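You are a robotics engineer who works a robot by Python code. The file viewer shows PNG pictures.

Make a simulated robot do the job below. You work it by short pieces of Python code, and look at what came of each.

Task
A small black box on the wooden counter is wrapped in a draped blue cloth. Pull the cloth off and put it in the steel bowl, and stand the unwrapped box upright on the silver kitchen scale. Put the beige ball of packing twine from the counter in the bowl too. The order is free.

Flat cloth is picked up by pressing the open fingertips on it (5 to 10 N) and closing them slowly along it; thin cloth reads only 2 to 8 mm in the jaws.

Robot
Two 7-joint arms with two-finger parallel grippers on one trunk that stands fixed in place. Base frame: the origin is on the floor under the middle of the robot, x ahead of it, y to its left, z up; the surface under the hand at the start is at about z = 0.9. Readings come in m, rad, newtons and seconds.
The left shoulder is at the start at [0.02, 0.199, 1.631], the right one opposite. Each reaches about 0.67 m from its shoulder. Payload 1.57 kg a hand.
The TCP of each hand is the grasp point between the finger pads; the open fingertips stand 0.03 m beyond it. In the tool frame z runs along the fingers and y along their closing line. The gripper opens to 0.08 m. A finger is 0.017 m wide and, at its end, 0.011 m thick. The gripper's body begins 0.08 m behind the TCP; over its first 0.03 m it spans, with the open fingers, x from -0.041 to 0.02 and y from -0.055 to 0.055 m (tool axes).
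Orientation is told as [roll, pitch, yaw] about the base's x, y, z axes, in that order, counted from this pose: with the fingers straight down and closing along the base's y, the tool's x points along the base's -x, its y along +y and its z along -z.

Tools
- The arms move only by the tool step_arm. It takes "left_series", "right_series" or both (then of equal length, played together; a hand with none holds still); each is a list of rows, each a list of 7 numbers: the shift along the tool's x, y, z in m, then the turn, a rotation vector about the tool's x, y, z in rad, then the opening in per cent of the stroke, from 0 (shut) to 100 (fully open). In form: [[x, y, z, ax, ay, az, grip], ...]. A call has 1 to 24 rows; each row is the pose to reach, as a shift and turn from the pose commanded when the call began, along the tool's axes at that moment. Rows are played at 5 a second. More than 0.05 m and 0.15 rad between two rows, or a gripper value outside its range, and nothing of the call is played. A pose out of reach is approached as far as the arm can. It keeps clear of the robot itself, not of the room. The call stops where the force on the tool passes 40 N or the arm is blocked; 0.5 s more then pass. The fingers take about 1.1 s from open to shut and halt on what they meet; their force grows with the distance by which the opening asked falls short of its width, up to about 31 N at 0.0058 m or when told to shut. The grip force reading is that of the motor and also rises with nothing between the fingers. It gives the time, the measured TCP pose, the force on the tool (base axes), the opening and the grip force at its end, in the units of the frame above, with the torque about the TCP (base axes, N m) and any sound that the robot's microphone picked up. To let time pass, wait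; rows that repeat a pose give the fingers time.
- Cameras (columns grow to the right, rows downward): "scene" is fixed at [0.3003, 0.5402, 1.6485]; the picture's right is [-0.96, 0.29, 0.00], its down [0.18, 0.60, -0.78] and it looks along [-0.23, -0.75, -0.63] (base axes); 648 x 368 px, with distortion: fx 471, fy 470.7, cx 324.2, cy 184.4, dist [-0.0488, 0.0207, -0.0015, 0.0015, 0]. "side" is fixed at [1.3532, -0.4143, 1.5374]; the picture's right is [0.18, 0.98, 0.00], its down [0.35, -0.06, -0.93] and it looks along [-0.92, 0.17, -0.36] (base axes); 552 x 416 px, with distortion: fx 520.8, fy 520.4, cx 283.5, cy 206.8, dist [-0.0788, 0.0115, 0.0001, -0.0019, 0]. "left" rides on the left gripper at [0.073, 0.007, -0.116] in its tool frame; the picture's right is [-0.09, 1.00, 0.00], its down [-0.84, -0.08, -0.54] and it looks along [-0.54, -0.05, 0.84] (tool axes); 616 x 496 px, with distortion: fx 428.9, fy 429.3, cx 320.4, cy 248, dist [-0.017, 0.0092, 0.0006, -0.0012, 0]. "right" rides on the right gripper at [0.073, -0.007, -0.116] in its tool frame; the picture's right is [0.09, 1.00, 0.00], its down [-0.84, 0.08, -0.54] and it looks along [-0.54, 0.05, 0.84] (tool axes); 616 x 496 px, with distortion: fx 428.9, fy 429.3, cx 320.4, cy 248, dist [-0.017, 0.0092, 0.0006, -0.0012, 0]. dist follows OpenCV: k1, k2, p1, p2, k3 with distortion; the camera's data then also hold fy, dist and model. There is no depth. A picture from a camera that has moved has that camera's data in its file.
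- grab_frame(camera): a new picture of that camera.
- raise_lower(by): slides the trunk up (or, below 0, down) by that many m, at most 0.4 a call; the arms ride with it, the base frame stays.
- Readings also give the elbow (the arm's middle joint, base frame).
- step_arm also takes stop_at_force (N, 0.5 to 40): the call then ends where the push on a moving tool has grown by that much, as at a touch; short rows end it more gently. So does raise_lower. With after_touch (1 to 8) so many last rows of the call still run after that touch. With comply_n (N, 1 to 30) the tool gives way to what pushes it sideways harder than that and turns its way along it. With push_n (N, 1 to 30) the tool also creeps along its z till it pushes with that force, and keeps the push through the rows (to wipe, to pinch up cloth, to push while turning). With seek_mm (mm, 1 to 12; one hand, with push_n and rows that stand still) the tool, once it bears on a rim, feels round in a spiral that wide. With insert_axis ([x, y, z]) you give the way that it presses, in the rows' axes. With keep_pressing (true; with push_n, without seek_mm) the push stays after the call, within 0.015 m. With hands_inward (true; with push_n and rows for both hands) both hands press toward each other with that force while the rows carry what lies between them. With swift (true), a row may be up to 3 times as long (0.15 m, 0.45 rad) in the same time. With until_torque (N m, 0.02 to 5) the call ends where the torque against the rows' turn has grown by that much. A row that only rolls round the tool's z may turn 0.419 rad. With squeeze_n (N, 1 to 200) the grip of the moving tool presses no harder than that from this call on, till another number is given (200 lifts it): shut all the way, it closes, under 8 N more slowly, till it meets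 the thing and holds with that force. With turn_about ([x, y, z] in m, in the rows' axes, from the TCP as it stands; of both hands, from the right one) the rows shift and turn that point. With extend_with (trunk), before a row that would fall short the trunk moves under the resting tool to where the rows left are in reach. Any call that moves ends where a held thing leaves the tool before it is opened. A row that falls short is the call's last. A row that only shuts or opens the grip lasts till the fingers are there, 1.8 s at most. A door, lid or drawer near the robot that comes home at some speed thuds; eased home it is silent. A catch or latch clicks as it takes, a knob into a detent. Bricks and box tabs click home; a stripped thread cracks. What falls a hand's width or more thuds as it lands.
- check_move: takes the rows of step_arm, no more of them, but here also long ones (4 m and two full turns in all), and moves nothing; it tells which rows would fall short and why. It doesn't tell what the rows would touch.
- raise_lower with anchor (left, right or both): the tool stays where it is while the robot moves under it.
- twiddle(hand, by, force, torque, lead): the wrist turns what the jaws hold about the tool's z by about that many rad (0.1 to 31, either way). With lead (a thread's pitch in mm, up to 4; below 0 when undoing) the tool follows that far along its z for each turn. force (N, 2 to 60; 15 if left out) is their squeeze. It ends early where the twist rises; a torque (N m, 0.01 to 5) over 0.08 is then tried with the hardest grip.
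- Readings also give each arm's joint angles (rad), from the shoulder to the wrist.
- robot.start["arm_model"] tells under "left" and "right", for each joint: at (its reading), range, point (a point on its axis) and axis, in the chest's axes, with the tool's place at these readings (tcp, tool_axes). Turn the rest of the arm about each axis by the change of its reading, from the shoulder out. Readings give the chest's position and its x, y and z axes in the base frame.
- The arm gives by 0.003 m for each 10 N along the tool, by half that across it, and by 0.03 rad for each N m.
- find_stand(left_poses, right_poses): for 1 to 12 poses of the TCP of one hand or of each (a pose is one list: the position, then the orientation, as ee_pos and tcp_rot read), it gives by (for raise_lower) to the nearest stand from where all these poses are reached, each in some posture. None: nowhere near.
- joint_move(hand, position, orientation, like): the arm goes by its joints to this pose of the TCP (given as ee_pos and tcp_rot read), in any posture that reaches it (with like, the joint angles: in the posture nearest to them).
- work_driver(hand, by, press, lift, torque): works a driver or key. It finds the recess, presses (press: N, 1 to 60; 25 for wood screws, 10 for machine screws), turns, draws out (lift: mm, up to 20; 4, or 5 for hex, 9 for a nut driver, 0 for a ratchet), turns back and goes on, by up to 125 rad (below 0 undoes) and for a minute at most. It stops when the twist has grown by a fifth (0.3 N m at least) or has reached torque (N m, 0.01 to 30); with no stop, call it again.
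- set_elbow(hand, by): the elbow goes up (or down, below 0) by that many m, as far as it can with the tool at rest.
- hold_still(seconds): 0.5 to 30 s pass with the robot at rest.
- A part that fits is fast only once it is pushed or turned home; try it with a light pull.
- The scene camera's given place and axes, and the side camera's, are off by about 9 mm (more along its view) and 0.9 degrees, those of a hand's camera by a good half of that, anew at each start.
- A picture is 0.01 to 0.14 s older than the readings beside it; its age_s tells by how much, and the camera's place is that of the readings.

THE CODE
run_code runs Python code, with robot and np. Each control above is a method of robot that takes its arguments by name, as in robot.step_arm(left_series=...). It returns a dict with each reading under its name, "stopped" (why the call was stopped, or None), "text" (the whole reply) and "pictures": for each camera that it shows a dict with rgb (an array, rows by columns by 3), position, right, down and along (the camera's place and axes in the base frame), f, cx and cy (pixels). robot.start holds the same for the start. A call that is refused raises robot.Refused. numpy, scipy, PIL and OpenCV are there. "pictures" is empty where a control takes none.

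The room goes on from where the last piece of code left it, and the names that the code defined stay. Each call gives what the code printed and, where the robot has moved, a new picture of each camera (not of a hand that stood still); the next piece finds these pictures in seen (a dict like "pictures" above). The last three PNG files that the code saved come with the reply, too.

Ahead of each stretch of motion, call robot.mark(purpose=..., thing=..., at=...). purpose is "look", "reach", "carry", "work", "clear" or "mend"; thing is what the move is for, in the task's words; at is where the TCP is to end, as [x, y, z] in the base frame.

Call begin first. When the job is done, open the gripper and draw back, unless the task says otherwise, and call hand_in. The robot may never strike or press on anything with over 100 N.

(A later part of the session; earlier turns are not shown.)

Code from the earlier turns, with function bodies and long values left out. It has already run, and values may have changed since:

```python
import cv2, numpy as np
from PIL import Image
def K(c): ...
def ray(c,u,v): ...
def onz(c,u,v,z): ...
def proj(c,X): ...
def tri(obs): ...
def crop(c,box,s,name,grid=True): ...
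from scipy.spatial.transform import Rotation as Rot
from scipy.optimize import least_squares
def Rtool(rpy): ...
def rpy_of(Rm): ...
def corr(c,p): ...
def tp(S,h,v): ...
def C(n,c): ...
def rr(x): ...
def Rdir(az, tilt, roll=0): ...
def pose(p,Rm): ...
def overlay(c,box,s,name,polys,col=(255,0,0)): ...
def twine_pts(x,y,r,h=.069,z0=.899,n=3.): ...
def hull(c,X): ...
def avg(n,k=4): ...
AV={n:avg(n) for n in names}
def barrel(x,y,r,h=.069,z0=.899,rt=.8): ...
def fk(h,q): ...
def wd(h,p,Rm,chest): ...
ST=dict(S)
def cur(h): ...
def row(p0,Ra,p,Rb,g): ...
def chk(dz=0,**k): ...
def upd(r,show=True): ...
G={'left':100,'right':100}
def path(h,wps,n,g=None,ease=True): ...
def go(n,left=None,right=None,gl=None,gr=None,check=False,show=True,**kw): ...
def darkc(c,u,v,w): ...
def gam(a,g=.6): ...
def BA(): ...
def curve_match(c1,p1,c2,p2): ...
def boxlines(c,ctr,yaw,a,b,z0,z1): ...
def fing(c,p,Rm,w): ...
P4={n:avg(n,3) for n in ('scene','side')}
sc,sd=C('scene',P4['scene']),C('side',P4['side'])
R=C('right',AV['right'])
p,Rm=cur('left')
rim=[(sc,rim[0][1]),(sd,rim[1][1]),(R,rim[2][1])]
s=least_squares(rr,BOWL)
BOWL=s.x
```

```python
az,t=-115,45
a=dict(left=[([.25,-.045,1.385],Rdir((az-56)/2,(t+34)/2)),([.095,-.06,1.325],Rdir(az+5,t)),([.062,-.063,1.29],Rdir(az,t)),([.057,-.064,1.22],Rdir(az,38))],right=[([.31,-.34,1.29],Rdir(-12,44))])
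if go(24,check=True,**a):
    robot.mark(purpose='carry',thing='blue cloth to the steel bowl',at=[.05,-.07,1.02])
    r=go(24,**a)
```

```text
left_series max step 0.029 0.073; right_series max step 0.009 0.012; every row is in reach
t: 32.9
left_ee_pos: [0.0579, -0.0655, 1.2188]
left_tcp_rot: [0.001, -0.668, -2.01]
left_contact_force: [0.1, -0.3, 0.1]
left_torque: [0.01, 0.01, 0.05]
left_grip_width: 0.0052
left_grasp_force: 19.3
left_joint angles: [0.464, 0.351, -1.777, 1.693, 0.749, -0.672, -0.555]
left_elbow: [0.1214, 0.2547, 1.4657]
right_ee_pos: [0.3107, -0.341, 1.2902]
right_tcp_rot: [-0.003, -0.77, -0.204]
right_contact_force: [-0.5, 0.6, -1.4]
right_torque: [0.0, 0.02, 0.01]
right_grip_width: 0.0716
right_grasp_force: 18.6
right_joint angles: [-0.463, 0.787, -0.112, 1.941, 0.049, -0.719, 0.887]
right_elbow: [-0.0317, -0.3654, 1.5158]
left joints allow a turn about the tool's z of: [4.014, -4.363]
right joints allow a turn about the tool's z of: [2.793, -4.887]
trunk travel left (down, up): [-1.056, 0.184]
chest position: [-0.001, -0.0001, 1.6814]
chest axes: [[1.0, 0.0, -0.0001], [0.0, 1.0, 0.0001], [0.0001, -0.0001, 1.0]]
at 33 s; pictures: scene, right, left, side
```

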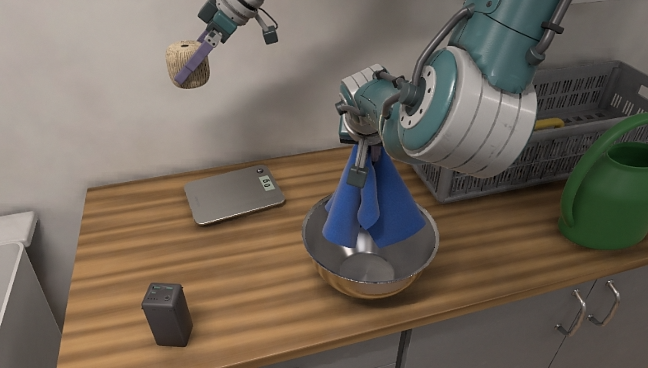

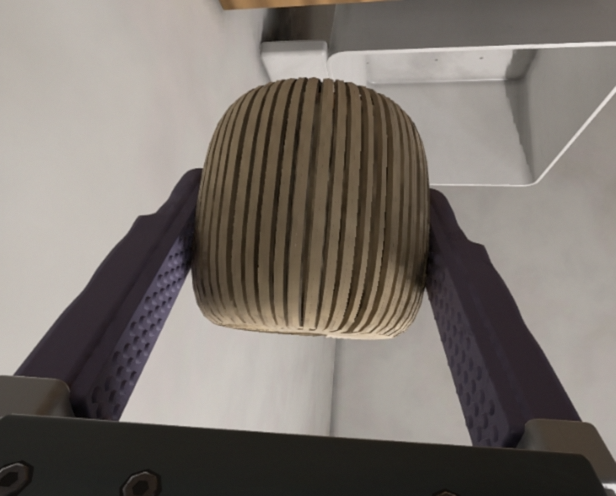

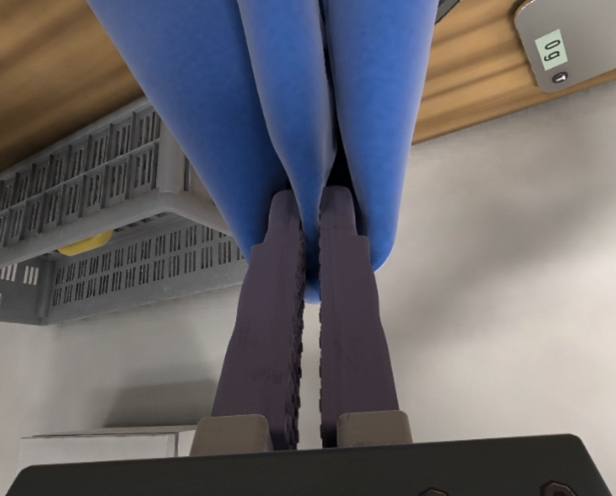

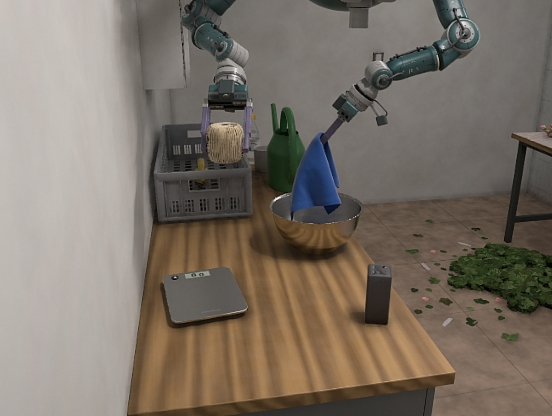

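```python
sc,sd=C('scene',seen['scene']),C('side',seen['side'])
crop(sc,(290,130,450,310),5,'a.png');crop(sd,(255,110,385,260),6,'b.png')
for a_,b_ in [((290.5,212),(322,232)),((325,206),(352,247)),((339.5,187),(424,225))]:
    X,e=tri([(sd,*a_),(sc,*b_)]); print(X,e,'rel',(X[:2]-BOWL[:2]).round(3),np.linalg.norm(X[:2]-BOWL[:2]).round(3))
```

```text
[ 0.1056 -0.1462  1.0109] [0.0281, 0.0281] rel [ 0.069 -0.068] 0.096
[ 0.0769 -0.0567  1.0245] [0.0113, 0.0113] rel [0.04  0.022] 0.046
[-0.0309 -0.0042  1.0623] [0.0163, 0.0163] rel [-0.068  0.074] 0.101
at 33 s; pictures: a.png, b.png
```

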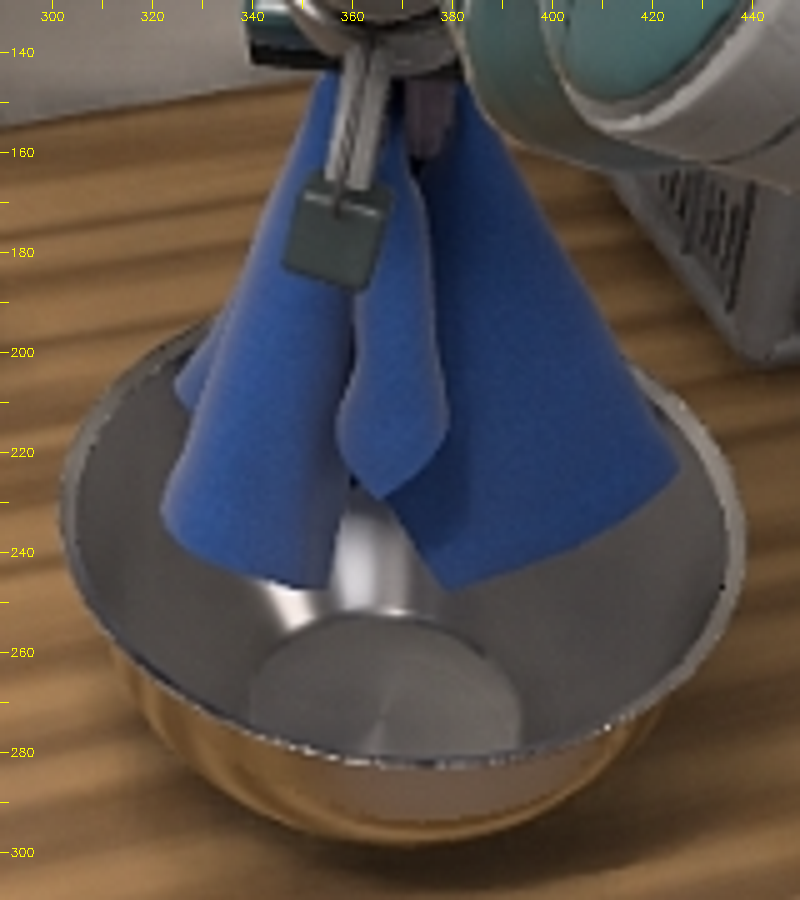

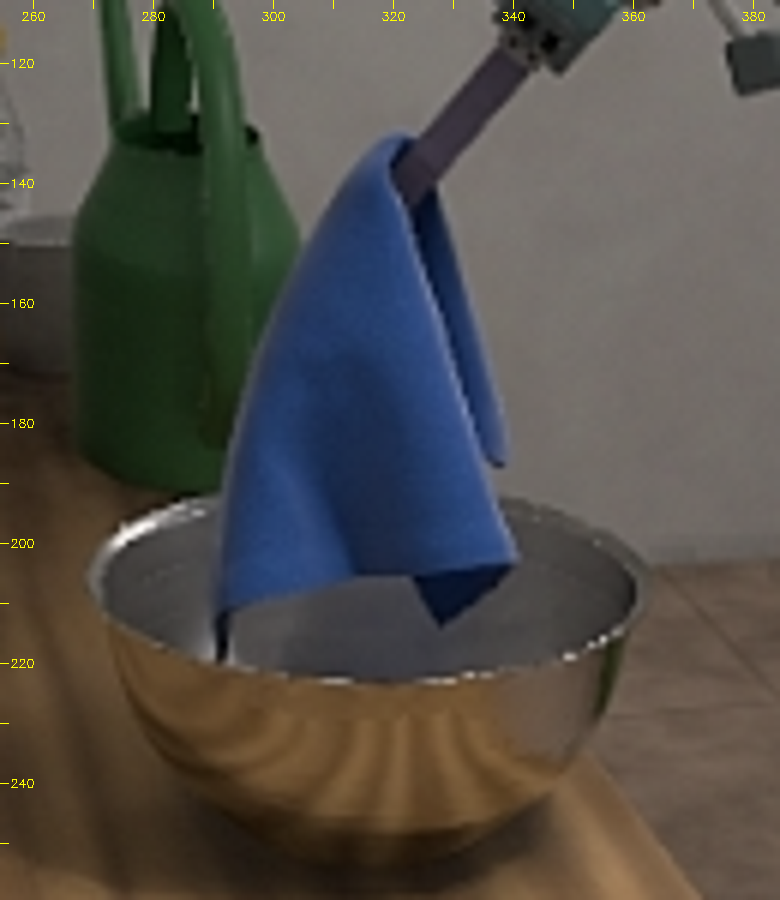

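```python
Xs=[tri([(sd,*a_),(sc,*b_)])[0] for a_,b_ in [((341,203),(322,232)),((290,211),(324.5,207))]]+[onz(sc,425.5,223,1.06)]
rad=[np.linalg.norm(X[:2]-BOWL[:2]) for X in Xs]; print(np.round(Xs,3),np.round(rad,3))
if max(rad)<.118: r=upd(robot.raise_lower(by=-.16))
```

```text
[[ 0.142 -0.044  1.07 ]
 [ 0.101 -0.162  1.032]
 [-0.051 -0.03   1.06 ]] [0.111 0.105 0.101]
t: 37.8
left_ee_pos: [0.0581, -0.0649, 1.0593]
left_tcp_rot: [0.002, -0.667, -2.01]
left_contact_force: [-0.2, -0.4, -0.9]
left_torque: [0.02, -0.01, 0.09]
left_grip_width: 0.0052
left_grasp_force: 19.5
left_joint angles: [0.469, 0.351, -1.78, 1.696, 0.747, -0.672, -0.548]
left_elbow: [0.1211, 0.2541, 1.3079]
right_ee_pos: [0.3105, -0.3406, 1.1312]
right_tcp_rot: [-0.003, -0.769, -0.206]
right_contact_force: [0.3, 0.8, -1.1]
right_torque: [-0.01, 0.01, 0.01]
right_grip_width: 0.0716
right_grasp_force: 18.3
right_joint angles: [-0.463, 0.805, -0.122, 1.948, 0.044, -0.724, 0.911]
right_elbow: [-0.0318, -0.3674, 1.3585]
trunk travel left (down, up): [-0.896, 0.344]
chest position: [0.0, 0.0001, 1.52]
chest axes: [[1.0, 0.0, -0.0001], [0.0, 1.0, 0.0001], [0.0001, -0.0001, 1.0]]
at 38 s; pictures: scene, right, left, side
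```

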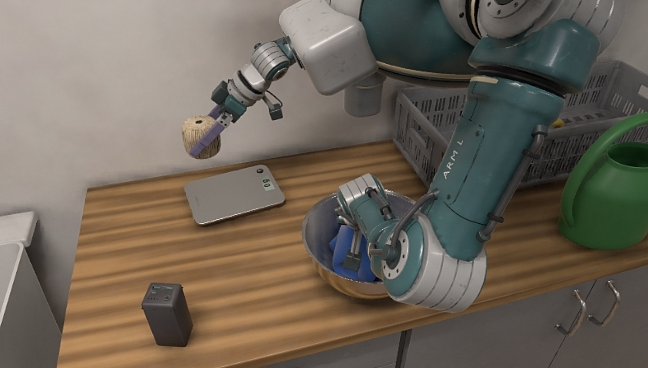

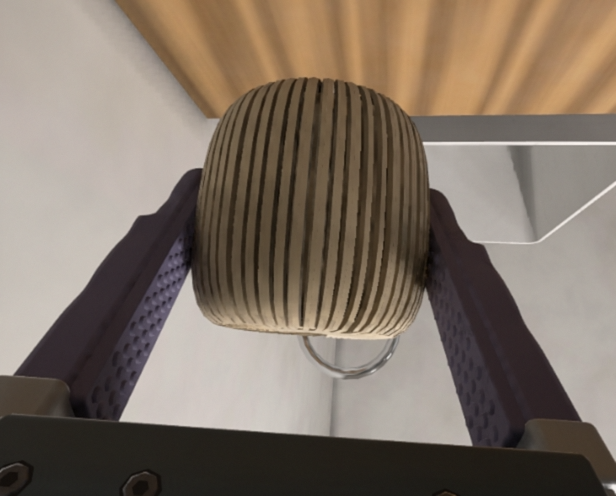

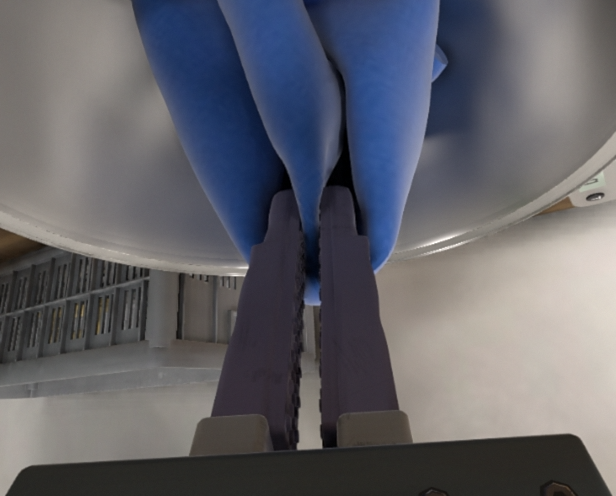

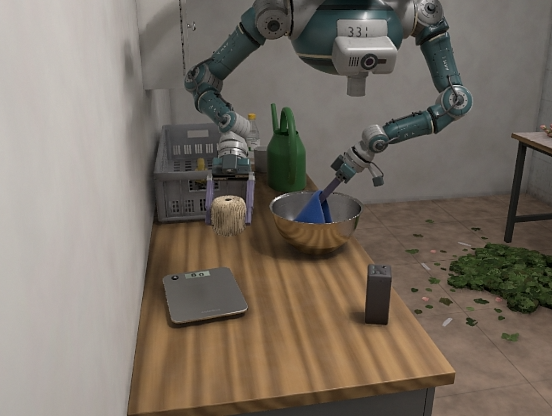

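```python
a=dict(left=[([.042,-.100,.985],Rdir(-115,20))])
if go(8,check=True,**a): r=go(8,stop_at_force=6,**a)
```

```text
left_series max step 0.014 0.055; every row is in reach
t: 41.6
left_ee_pos: [0.0417, -0.1012, 0.9845]
left_tcp_rot: [0.003, -0.343, -2.002]
left_contact_force: [0.1, 0.2, 0.9]
left_torque: [-0.02, 0.03, 0.03]
left_grip_width: 0.0052
left_grasp_force: 19.2
left_joint angles: [0.293, -0.072, -1.801, 1.143, 0.471, -0.843, -0.401]
left_elbow: [0.0812, 0.1566, 1.2927]
right_ee_pos: [0.3105, -0.3405, 1.13]
right_tcp_rot: [-0.003, -0.769, -0.206]
right_contact_force: [1.0, 0.0, -2.0]
right_torque: [0.01, 0.0, 0.01]
right_grip_width: 0.0716
right_grasp_force: 18.6
right_joint angles: [-0.463, 0.801, -0.124, 1.944, 0.04, -0.721, 0.909]
right_elbow: [-0.0309, -0.3696, 1.3597]
left joints allow a turn about the tool's z of: [1.745, -2.443]
trunk travel left (down, up): [-0.896, 0.344]
chest position: [0.0, 0.0001, 1.5201]
chest axes: [[1.0, 0.0, -0.0001], [0.0, 1.0, 0.0001], [0.0001, -0.0001, 1.0]]
at 42 s; pictures: scene, left, side
```

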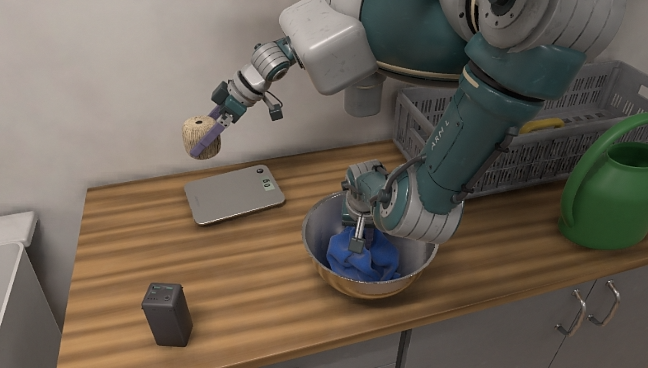

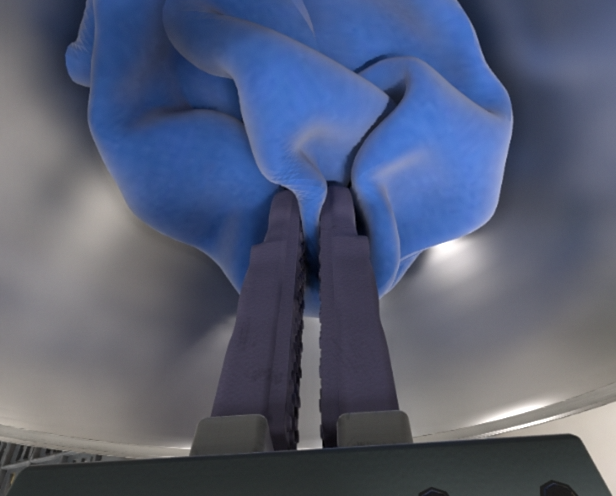

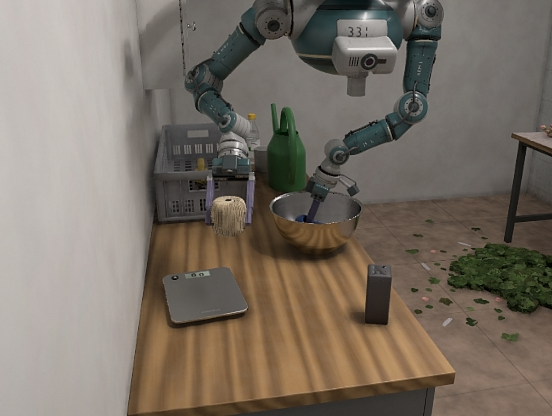

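```python
robot.mark(purpose='clear',thing='blue cloth',at=[.16,.22,1.17])
r=upd(robot.step_arm(left_series=[[0]*6+[45]]),False); G['left']=45
r=go(6,left=[([.052,-.078,1.05],Rdir(-115,20)),([.066,-.045,1.105],Rdir(-112,20))],gl=80)
```

```text
t: 44.1
left_ee_pos: [0.0639, -0.0502, 1.1014]
left_tcp_rot: [0.003, -0.356, -1.963]
left_contact_force: [0.2, 0.1, 0.6]
left_torque: [-0.03, 0.01, -0.01]
left_grip_width: 0.0644
left_grasp_force: 0.1
left_joint angles: [0.454, 0.271, -1.707, 1.984, 0.49, -1.299, -0.223]
left_elbow: [0.1197, 0.2383, 1.3082]
left hand out of reach, approached as far as the arm can: row 6 (row 6: the arm would meet the robot's body; short by 0.007 m and 0.0 rad)
right_ee_pos: [0.3104, -0.3407, 1.1299]
right_tcp_rot: [-0.004, -0.77, -0.206]
right_contact_force: [0.2, 0.3, -0.9]
right_torque: [-0.02, 0.02, 0.01]
right_grip_width: 0.0716
right_grasp_force: 18.8
right_joint angles: [-0.463, 0.801, -0.124, 1.944, 0.04, -0.723, 0.909]
right_elbow: [-0.0309, -0.3696, 1.3597]
left joints allow a turn about the tool's z of: [1.047, -3.665]
trunk travel left (down, up): [-0.896, 0.344]
chest position: [0.0, 0.0001, 1.5201]
chest axes: [[1.0, 0.0, -0.0001], [0.0, 1.0, 0.0001], [0.0001, -0.0001, 1.0]]
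at 44 s; pictures: scene, left, side
```

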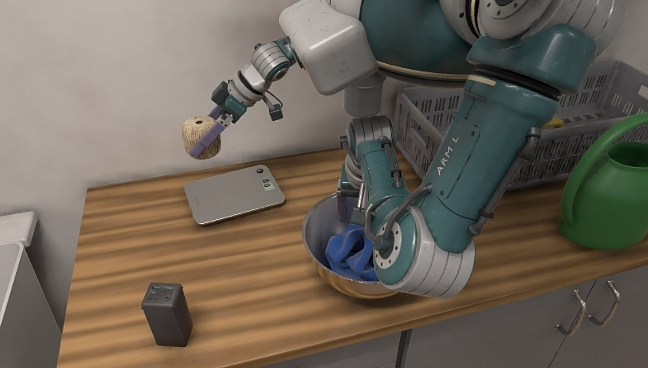

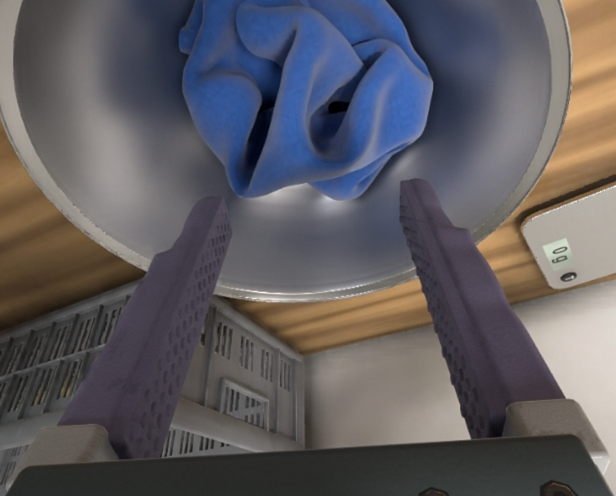

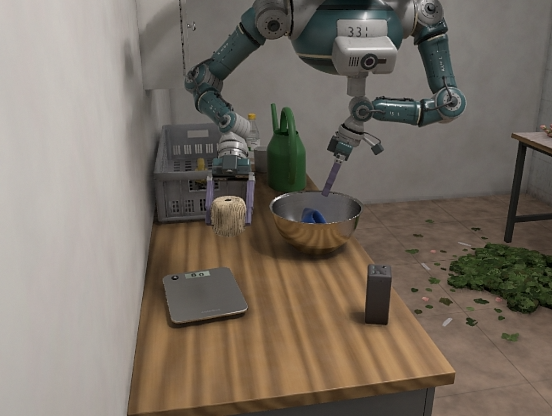

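```python
lp=[([.11,.06,1.115],Rdir(-90,20)),([.20,.22,1.16],Rdir(-55,20))]
for az in (25,45,65):
    rp=[([.18,-.21,1.11],Rdir((az-12)/2,40)),([.07,-.10,1.095],Rdir(az-4,33)),([.043,-.075,1.04],Rdir(az,20))]
    print(az,end=' '); go(20,check=True,left=lp,right=rp+[([.042,-.072,.96],Rdir(az,14))])
```

```text
25 left_series max step 0.021 0.07; right_series max step 0.039 0.094; every row is in reach
45 left_series max step 0.021 0.07; right_series max step 0.039 0.099; every row is in reach
65 left_series max step 0.021 0.07; right_series max step 0.034 0.123; every row is in reach
at 44 s; pictures: scene, side
```

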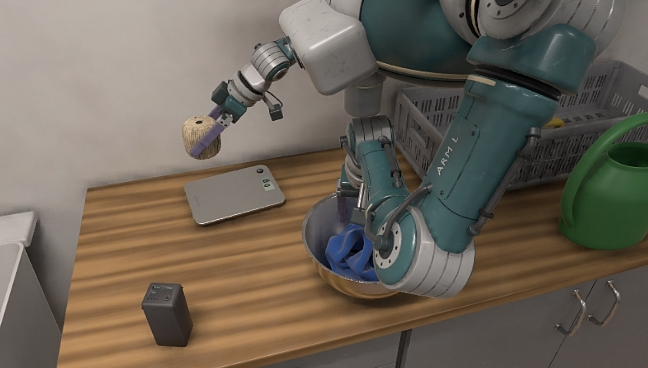

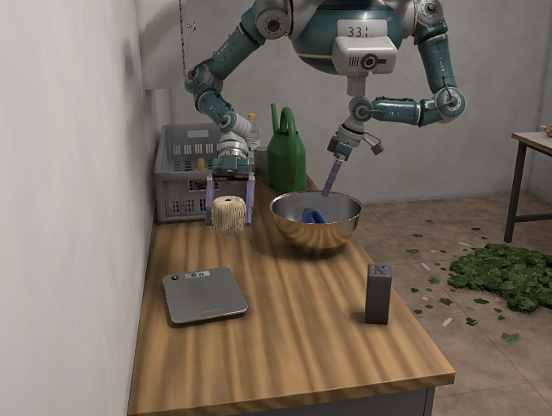

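```python
cab,e=tri([(sd,190,87),(sc,496,11)]); print('cabinet corner',cab,e)
az=40
rp=[([.18,-.21,1.11],Rdir((az-12)/2,40)),([.07,-.10,1.095],Rdir(az-4,33)),([.043,-.073,1.03],Rdir(az,19))]
if cab[0]<-.30 and go(18,check=True,left=lp,right=rp):
    robot.mark(purpose='carry',thing='ball of packing twine to the steel bowl',at=[.042,-.072,.96])
    r=go(18,left=lp,right=rp,gl=100)
```

```text
cabinet corner [-0.373  -0.4017  1.2992] [0.0008, 0.0008]
left_series max step 0.024 0.078; right_series max step 0.037 0.085; every row is in reach
t: 48.2
left_ee_pos: [0.2017, 0.2226, 1.1584]
left_tcp_rot: [0.005, -0.34, -0.959]
left_contact_force: [0.1, -0.3, 0.1]
left_torque: [-0.01, -0.01, -0.03]
left_grip_width: 0.0785
left_grasp_force: 0.1
left_joint angles: [0.504, 1.443, -1.354, 2.33, 0.778, -0.75, 0.136]
left_elbow: [0.0496, 0.4328, 1.473]
right_ee_pos: [0.0419, -0.0728, 1.0342]
right_tcp_rot: [0.007, -0.331, 0.7]
right_contact_force: [-0.2, -0.3, -1.1]
right_torque: [0.0, -0.01, 0.0]
right_grip_width: 0.0716
right_grasp_force: 18.5
right_joint angles: [-0.719, 0.422, -0.792, 1.951, -0.375, -0.862, 0.305]
right_elbow: [-0.1148, -0.2807, 1.3405]
left joints allow a turn about the tool's z of: [3.142, -2.793]
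right joints allow a turn about the tool's z of: [2.094, -4.887]
trunk travel left (down, up): [-0.896, 0.344]
chest position: [0.0, 0.0001, 1.52]
chest axes: [[1.0, 0.0, 0.0], [0.0, 1.0, 0.0], [0.0, 0.0, 1.0]]
at 48 s; pictures: scene, right, left, side
```

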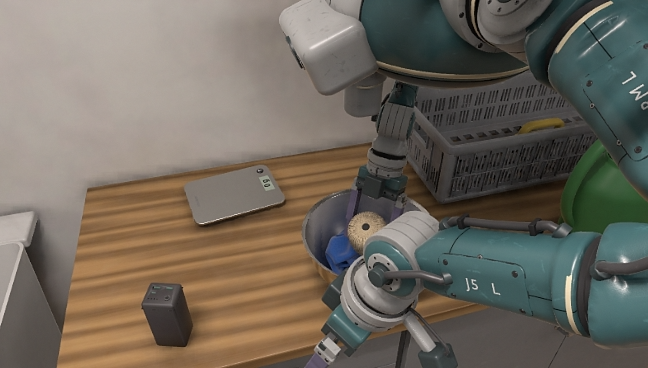

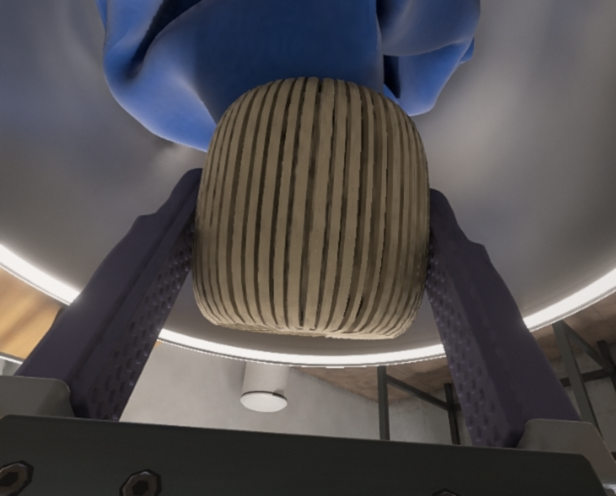

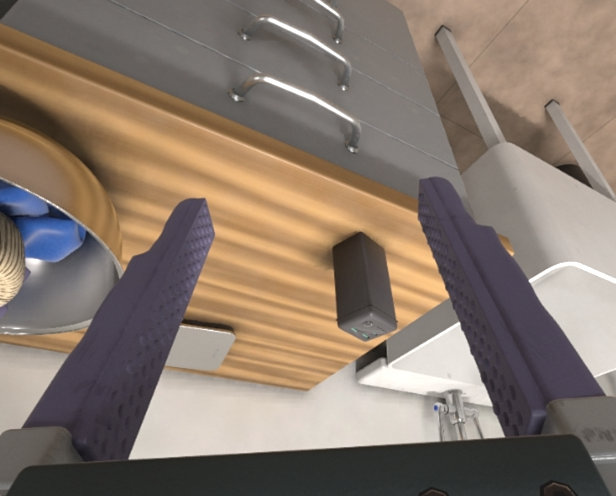

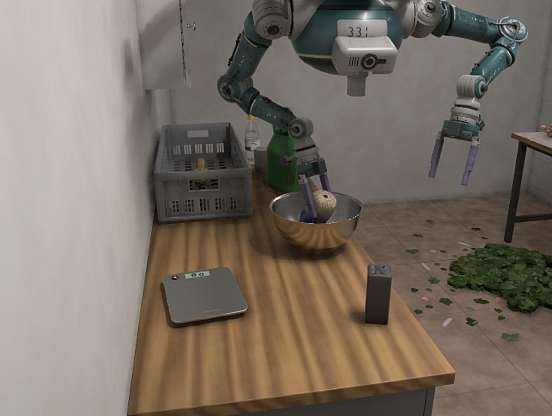

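```python
P5=dict(seen)
r=go(8,right=[([.040,-.073,.962],Rdir(az,14))],stop_at_force=3)
```

```text
t: 51.2
left_ee_pos: [0.2013, 0.2222, 1.1582]
left_tcp_rot: [0.005, -0.34, -0.959]
left_contact_force: [-0.1, 0.4, 0.0]
left_torque: [0.02, -0.01, -0.03]
left_grip_width: 0.0785
left_grasp_force: 0.2
left_joint angles: [0.503, 1.442, -1.356, 2.33, 0.777, -0.75, 0.138]
left_elbow: [0.0485, 0.4327, 1.4738]
right_ee_pos: [0.0431, -0.0728, 0.98]
right_tcp_rot: [-0.002, -0.266, 0.696]
right_contact_force: [-0.3, 0.9, 1.6]
right_torque: [0.0, -0.02, -0.01]
right_grip_width: 0.0716
right_grasp_force: 18.9
right_joint angles: [-0.599, 0.314, -0.789, 1.648, -0.356, -0.775, 0.314]
right_elbow: [-0.097, -0.2555, 1.3205]
right joints allow a turn about the tool's z of: [1.745, -4.887]
trunk travel left (down, up): [-0.896, 0.344]
chest position: [0.0, 0.0001, 1.52]
chest axes: [[1.0, 0.0, 0.0], [0.0, 1.0, 0.0001], [0.0, -0.0001, 1.0]]
stopped in row 7 (right hand): the force on the tool changed by as much as was asked; the commanded pose now lies on the row's line, as far along as the tool got
at 51 s; pictures: scene, right, side
```

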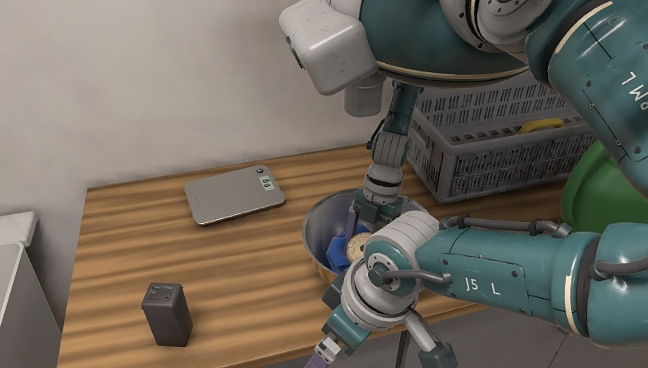

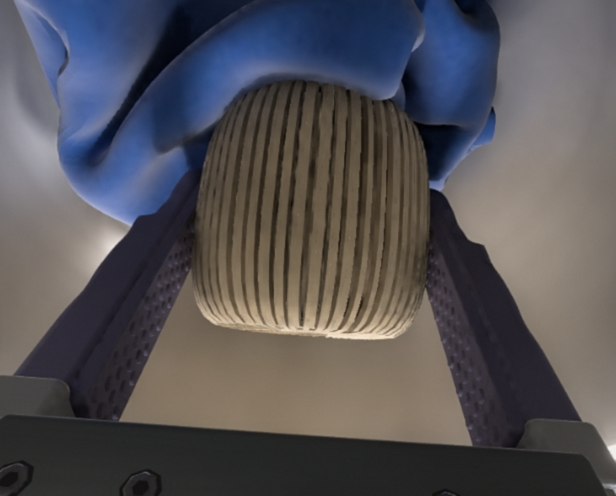

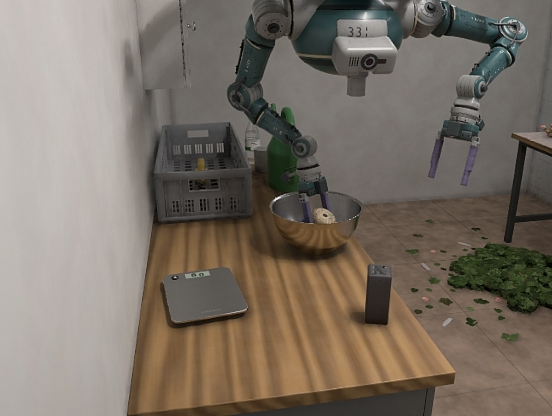

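```python
robot.mark(purpose='clear',thing='ball of packing twine',at=[.03,-.087,1.07])
r=upd(robot.step_arm(right_series=[[0]*6+[100]]),False); G['right']=100; print(r['right_grip_width'])
r=upd(robot.step_arm(right_series=[[0,0,-z,0,0,0,100] for z in (.006,.018,.034,.053,.073,.09)]))
BX=dict(ctr=(.423,-.033),yaw=-13,a=.052,b=.047,z0=.8997,z1=1.015)
views=[(C('scene',P4['scene']),(125,275,205,355),6),(C('side',P4['side']),(340,255,420,335),6),(C('left',P5['left']),(305,225,425,345),4)]
def showbox():
    Image.fromarray(np.hstack([gam(overlay(c,b,s,None,boxlines(c,**BX))) for c,b,s in views])).save('a.png')
showbox()
```

```text
0.0801
t: 53.6
left_ee_pos: [0.2013, 0.2223, 1.1582]
left_tcp_rot: [0.005, -0.34, -0.959]
left_contact_force: [0.0, 0.8, -0.4]
left_torque: [0.01, -0.05, -0.04]
left_grip_width: 0.0785
left_grasp_force: 0.0
left_joint angles: [0.503, 1.442, -1.356, 2.33, 0.778, -0.75, 0.138]
left_elbow: [0.0485, 0.4327, 1.4738]
right_ee_pos: [0.0224, -0.0877, 1.065]
right_tcp_rot: [-0.002, -0.265, 0.696]
right_contact_force: [0.2, 0.3, 0.3]
right_torque: [-0.02, 0.0, -0.06]
right_grip_width: 0.0801
right_grasp_force: 0.1
right_joint angles: [-0.836, 0.482, -0.777, 2.145, -0.398, -1.007, 0.283]
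right_elbow: [-0.1296, -0.2959, 1.3568]
right joints allow a turn about the tool's z of: [3.491, -4.712]
trunk travel left (down, up): [-0.896, 0.344]
chest position: [0.0, 0.0001, 1.52]
chest axes: [[1.0, 0.0, 0.0], [0.0, 1.0, 0.0], [0.0, 0.0, 1.0]]
at 54 s; pictures: scene, right, side, a.png
```

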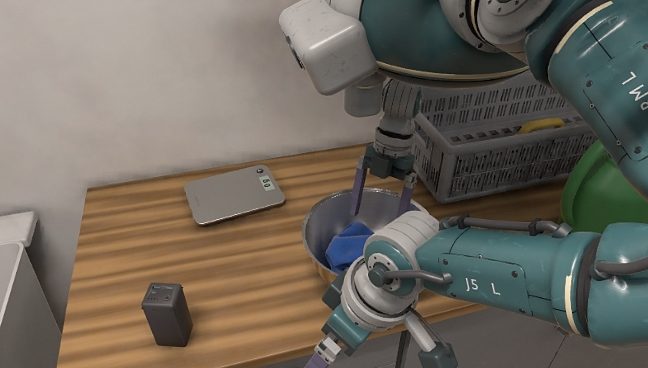

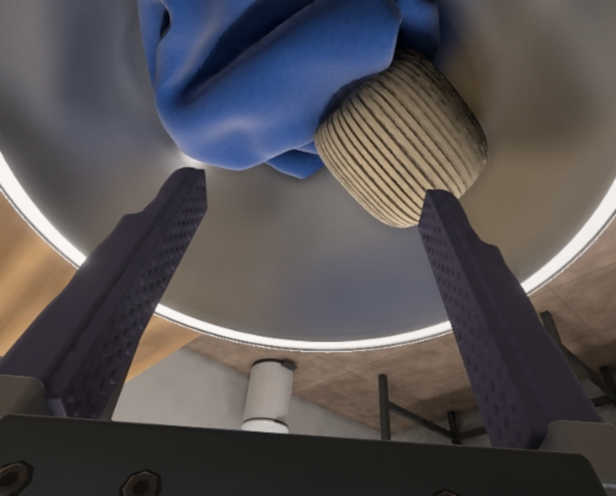

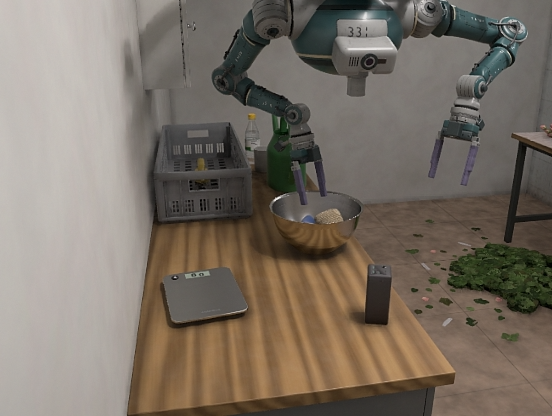

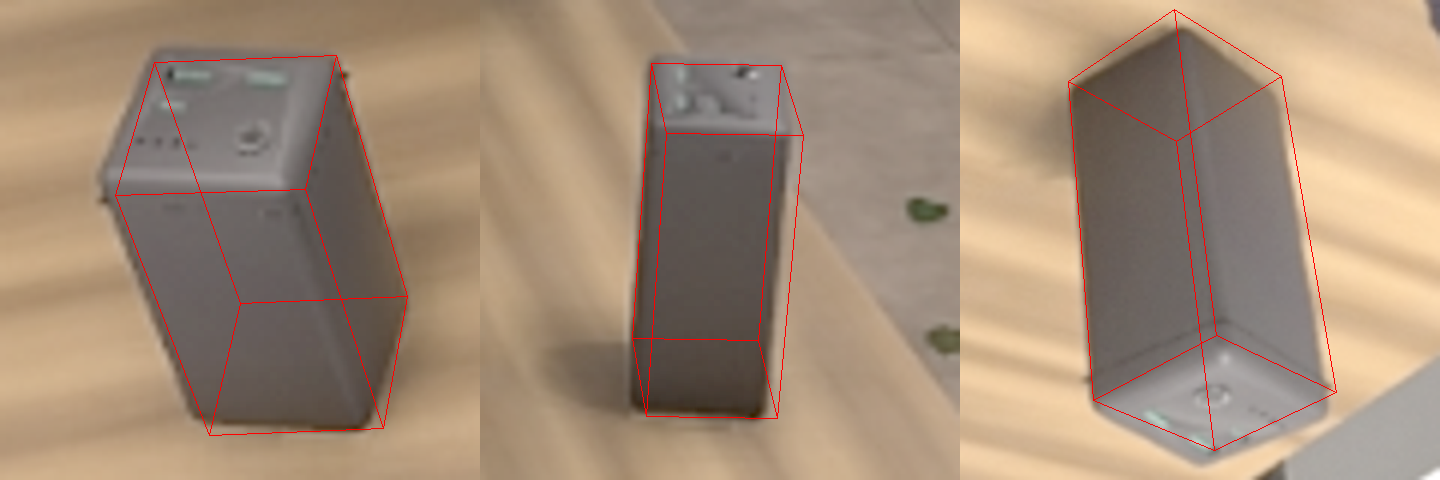

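```python
BX=dict(ctr=(.4248,-.0362),yaw=-19,a=.053,b=.048,z0=.8997,z1=1.016); showbox()
RB=Rdir(-19,30); gB=np.array([.4248,-.0362,.978]); preB=gB-.085*RB[:,2]; SCL=np.array([.277,-.403,.978+.017])
for dz in (.14,.17):
  up=np.array([0,0,dz])
  for w in ([([.10,-.12,1.095],Rdir(25,22)),([.28,-.11,1.14],Rdir(0,28))],[([.10,-.15,1.095],Rdir(25,22)),([.30,-.14,1.14],Rdir(3,26))]):
    print(dz,end=' '); go(24,check=True,right=w+[(preB+up,RB),(gB+up,RB),(gB+up+[0,-.02,.06],RB),(SCL+up+[0,0,.04],RB),(SCL+up,RB)])
```

```text
0.14 right_series max step 0.071 0.127; every row is in reach
0.14 right_series max step 0.073 0.15; every row is in reach
0.17 right_series max step 0.071 0.123; every row is in reach
0.17 right_series max step 0.073 0.14; every row is in reach
at 54 s; pictures: scene, side, a.png
```

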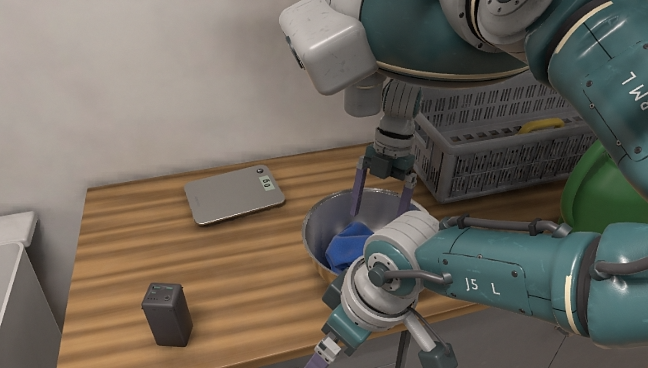

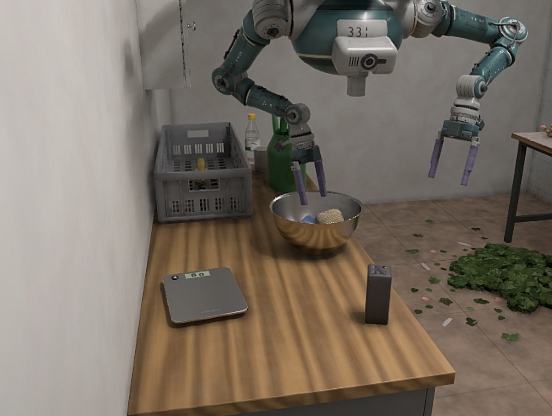

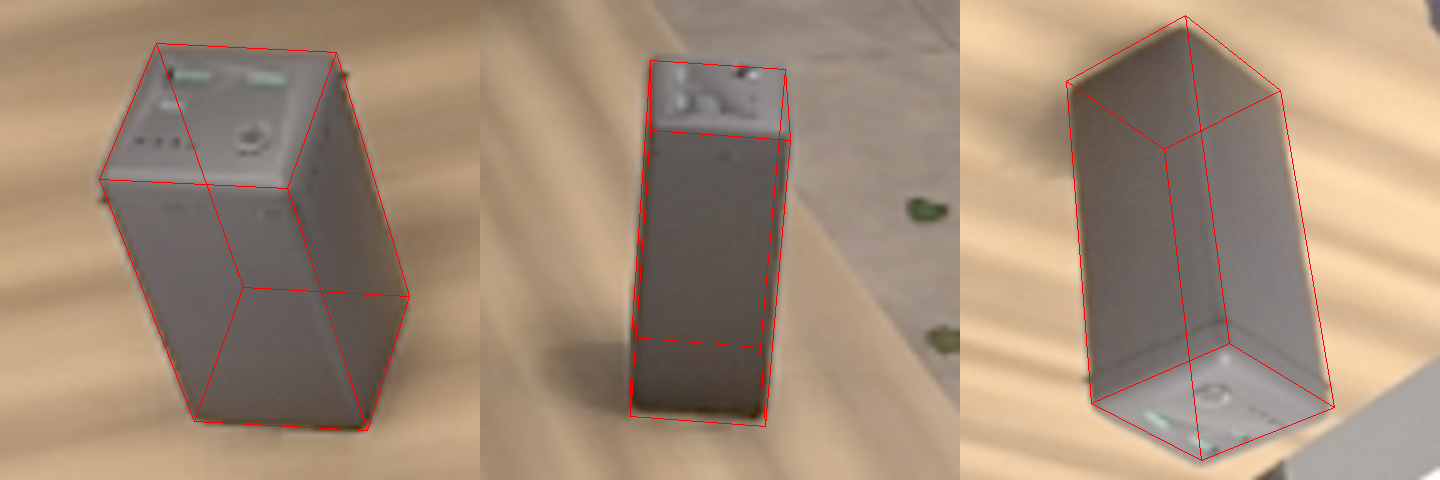

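```python
RB=Rdir(-18,30); preB=gB-.085*RB[:,2]; up=np.array([0,0,.16])
w=[([.10,-.12,1.10],Rdir(25,22)),([.28,-.10,1.15],Rdir(0,28)),(preB+up,RB)]
if go(16,check=True,right=w):
    robot.mark(purpose='reach',thing='small black box',at=gB.tolist())
    r=go(16,right=w,show=False)
    if not r['stopped'] and np.linalg.norm(cur('right')[0]-preB-up)<.01: r=upd(robot.raise_lower(by=-.16))
    else: print(r['text'])
```

```text
right_series max step 0.039 0.089; every row is in reach
t: 60.7
left_ee_pos: [0.2026, 0.2223, 0.9979]
left_tcp_rot: [0.005, -0.34, -0.959]
left_contact_force: [0.6, 0.0, -0.5]
left_torque: [0.03, 0.0, 0.02]
left_grip_width: 0.0785
left_grasp_force: 0.0
left_joint angles: [0.508, 1.442, -1.36, 2.328, 0.778, -0.75, 0.136]
left_elbow: [0.0503, 0.4308, 1.3153]
right_ee_pos: [0.3838, -0.0221, 1.0517]
right_tcp_rot: [-0.006, -0.523, -0.308]
right_contact_force: [0.4, -0.1, -0.6]
right_torque: [0.0, -0.01, 0.01]
right_grip_width: 0.0801
right_grasp_force: 0.0
right_joint angles: [0.419, -0.204, -0.702, 1.588, -0.332, -1.751, 0.934]
right_elbow: [0.1312, -0.1358, 1.1588]
trunk travel left (down, up): [-0.736, 0.504]
chest position: [0.0004, 0.0006, 1.3609]
chest axes: [[1.0, 0.0, 0.0], [0.0, 1.0, -0.0001], [0.0, 0.0001, 1.0]]
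at 61 s; pictures: scene, right, left, side
```

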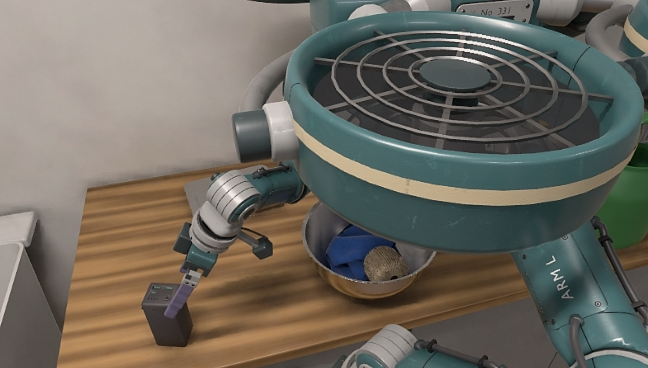

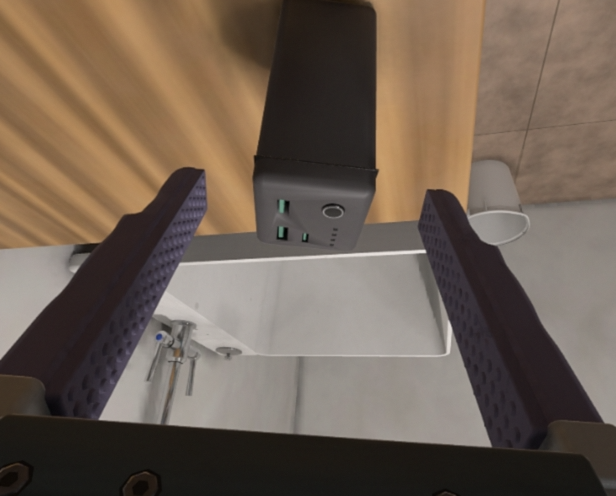

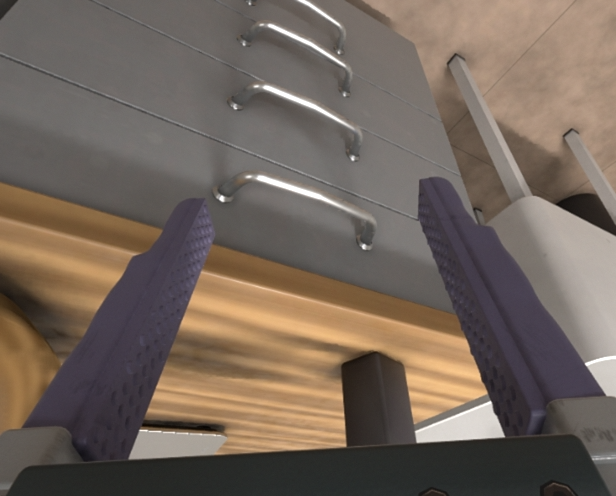

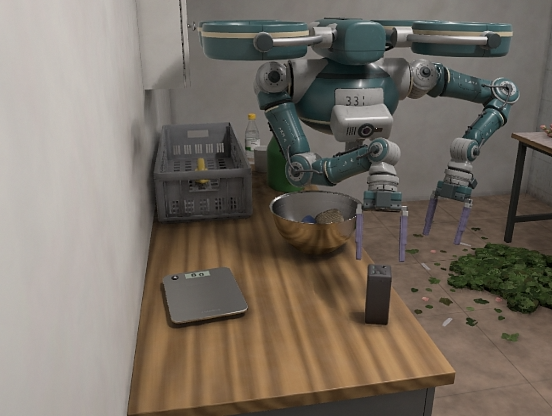

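```python
c=C('right',seen['right']); BX['yaw']=-18
Image.fromarray(gam(overlay(c,(170,0,470,290),3,None,boxlines(c,**BX)+fing(c,gB,RB,.08)))).save('a.png')
crop(seen['side'],(240,100,440,340),4,'b.png')
```

```text
at 61 s; pictures: a.png, b.png
```

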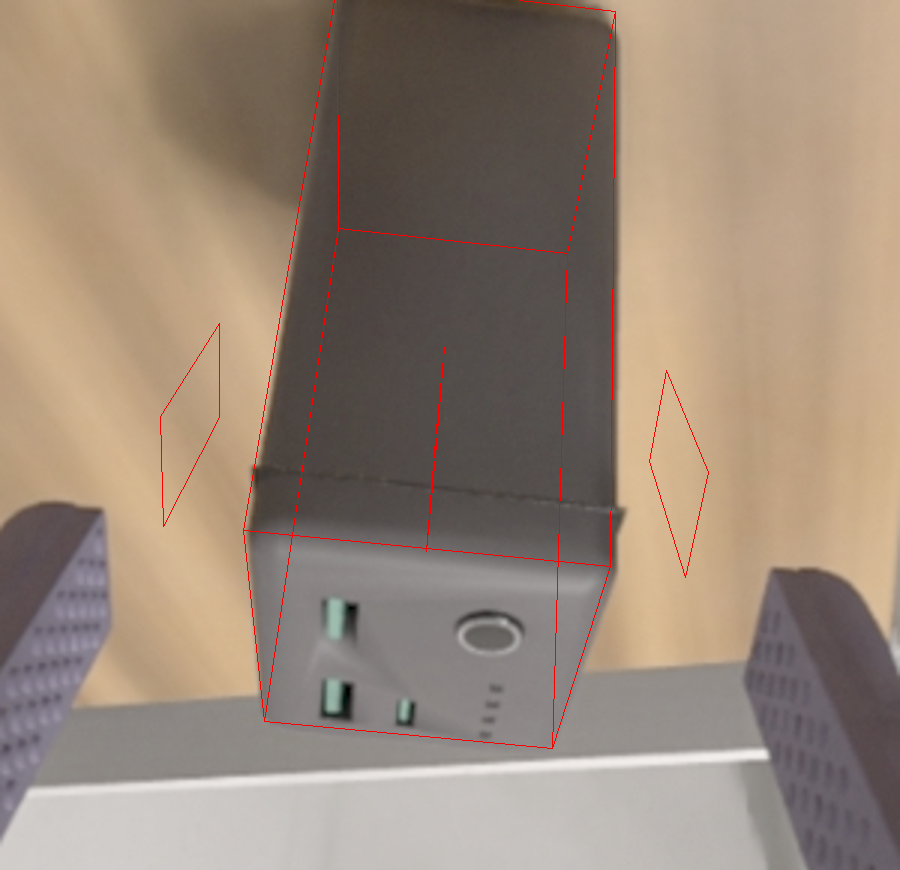

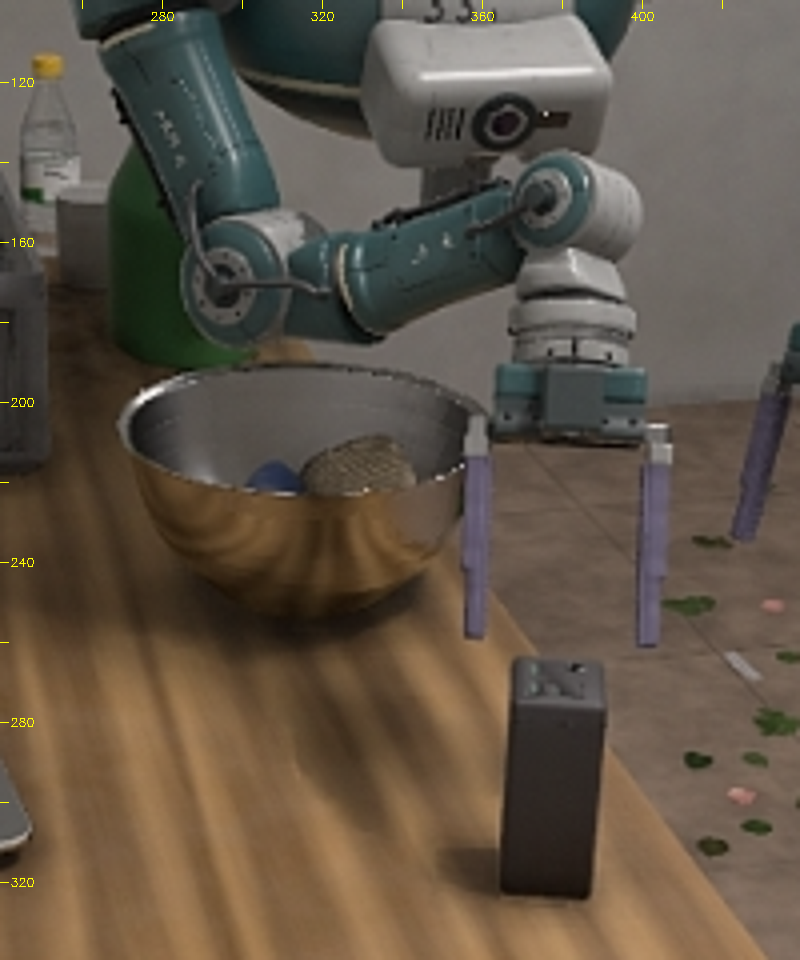

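```python
gB2=gB+.0005*RB[:,1]
r=go(7,right=[(gB2,RB)],gr=85,show=False); print(r['stopped'],r['right_ee_pos'],r['right_contact_force'],r['right_elbow'])
if not r['stopped'] and np.linalg.norm(cur('right')[0]-gB2)<.005:
    r=upd(robot.step_arm(right_series=[[0]*6+[0]],squeeze_n=28)); G['right']=0
```

```text
None [0.4257, -0.0368, 0.9746] [-0.4, -0.2, -1.4] [0.148, -0.1381, 1.1662]
t: 63.7
left_ee_pos: [0.2025, 0.2222, 0.9974]
left_tcp_rot: [0.005, -0.34, -0.959]
left_contact_force: [-0.2, 0.1, 0.4]
left_mean force: [-0.02, 0.18, 0.21]
left_torque: [0.01, -0.03, 0.02]
left_grip_width: 0.0785
left_grasp_force: 0.1
left_joint angles: [0.508, 1.44, -1.361, 2.327, 0.777, -0.749, 0.136]
left_elbow: [0.0532, 0.4351, 1.3126]
right_ee_pos: [0.4258, -0.0364, 0.9741]
right_tcp_rot: [-0.004, -0.52, -0.312]
right_contact_force: [-0.3, -0.7, 0.4]
right_mean force: [0.23, -0.17, 0.16]
right_torque: [-0.16, 0.06, 0.0]
right_grip_width: 0.0499
right_grasp_force: 31.1
right_joint angles: [0.494, -0.197, -0.634, 1.131, -0.291, -1.353, 1.002]
right_elbow: [0.148, -0.1381, 1.1662]
right joints allow a turn about the tool's z of: [0.524, -4.887]
trunk travel left (down, up): [-0.736, 0.504]
chest position: [0.0004, 0.0005, 1.3609]
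chest axes: [[1.0, 0.0, 0.0], [0.0, 1.0, -0.0002], [0.0, 0.0002, 1.0]]
at 64 s; pictures: scene, right, side
```

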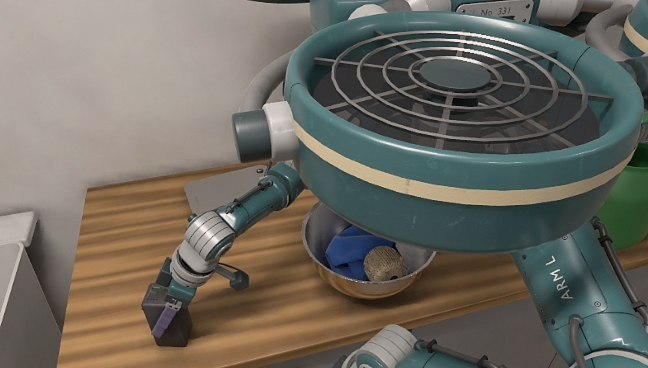

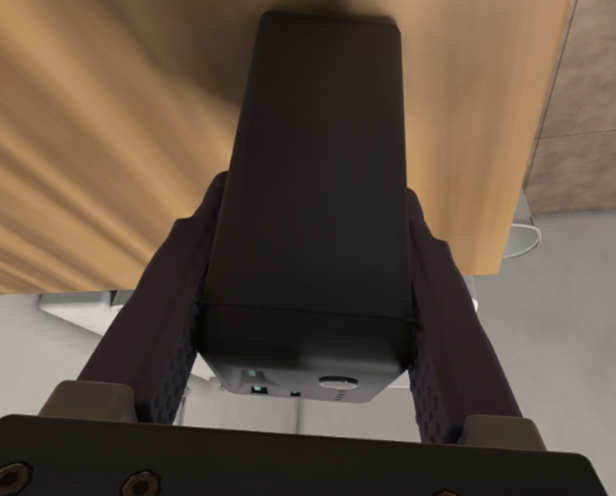

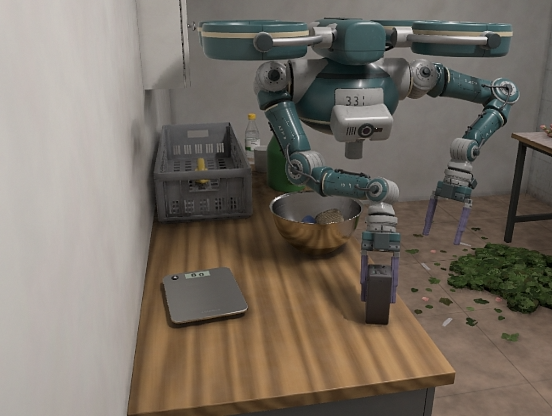

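```python
pg,Rg=cur('right')
Rs=Rot.from_euler('z',-6,degrees=True).as_matrix()@Rg
w=[(pg+[0,-.004,.035],Rg),([.405,-.10,pg[2]+.06],Rg),([.30,-.36,pg[2]+.06],Rs),([.279,-.402,pg[2]+.031],Rs)]
if go(20,check=True,right=w):
    robot.mark(purpose='carry',thing='small black box to the silver kitchen scale',at=[.279,-.402,float(pg[2]+.017)])
    r=go(20,right=w)
```

```text
right_series max step 0.032 0.011; every row is in reach
t: 68.0
left_ee_pos: [0.2022, 0.2226, 0.9974]
left_tcp_rot: [0.005, -0.34, -0.959]
left_contact_force: [0.0, -0.4, -0.4]
left_torque: [-0.01, -0.04, -0.02]
left_grip_width: 0.0785
left_grasp_force: 0.0
left_joint angles: [0.508, 1.442, -1.36, 2.328, 0.778, -0.75, 0.136]
left_elbow: [0.0532, 0.4351, 1.3126]
right_ee_pos: [0.2793, -0.4004, 1.0041]
right_tcp_rot: [-0.002, -0.518, -0.421]
right_contact_force: [0.6, 0.5, -5.2]
right_torque: [-0.01, 0.0, -0.01]
right_grip_width: 0.0499
right_grasp_force: 30.6
right_joint angles: [-0.429, 0.597, 0.356, 2.037, 0.468, -1.244, 0.435]
right_elbow: [-0.0382, -0.3431, 1.173]
right joints allow a turn about the tool's z of: [2.793, -4.538]
trunk travel left (down, up): [-0.736, 0.504]
chest position: [0.0002, 0.0008, 1.3605]
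chest axes: [[1.0, 0.0, -0.0004], [0.0, 1.0, 0.0004], [0.0004, -0.0004, 1.0]]
at 68 s; pictures: scene, right, side
```

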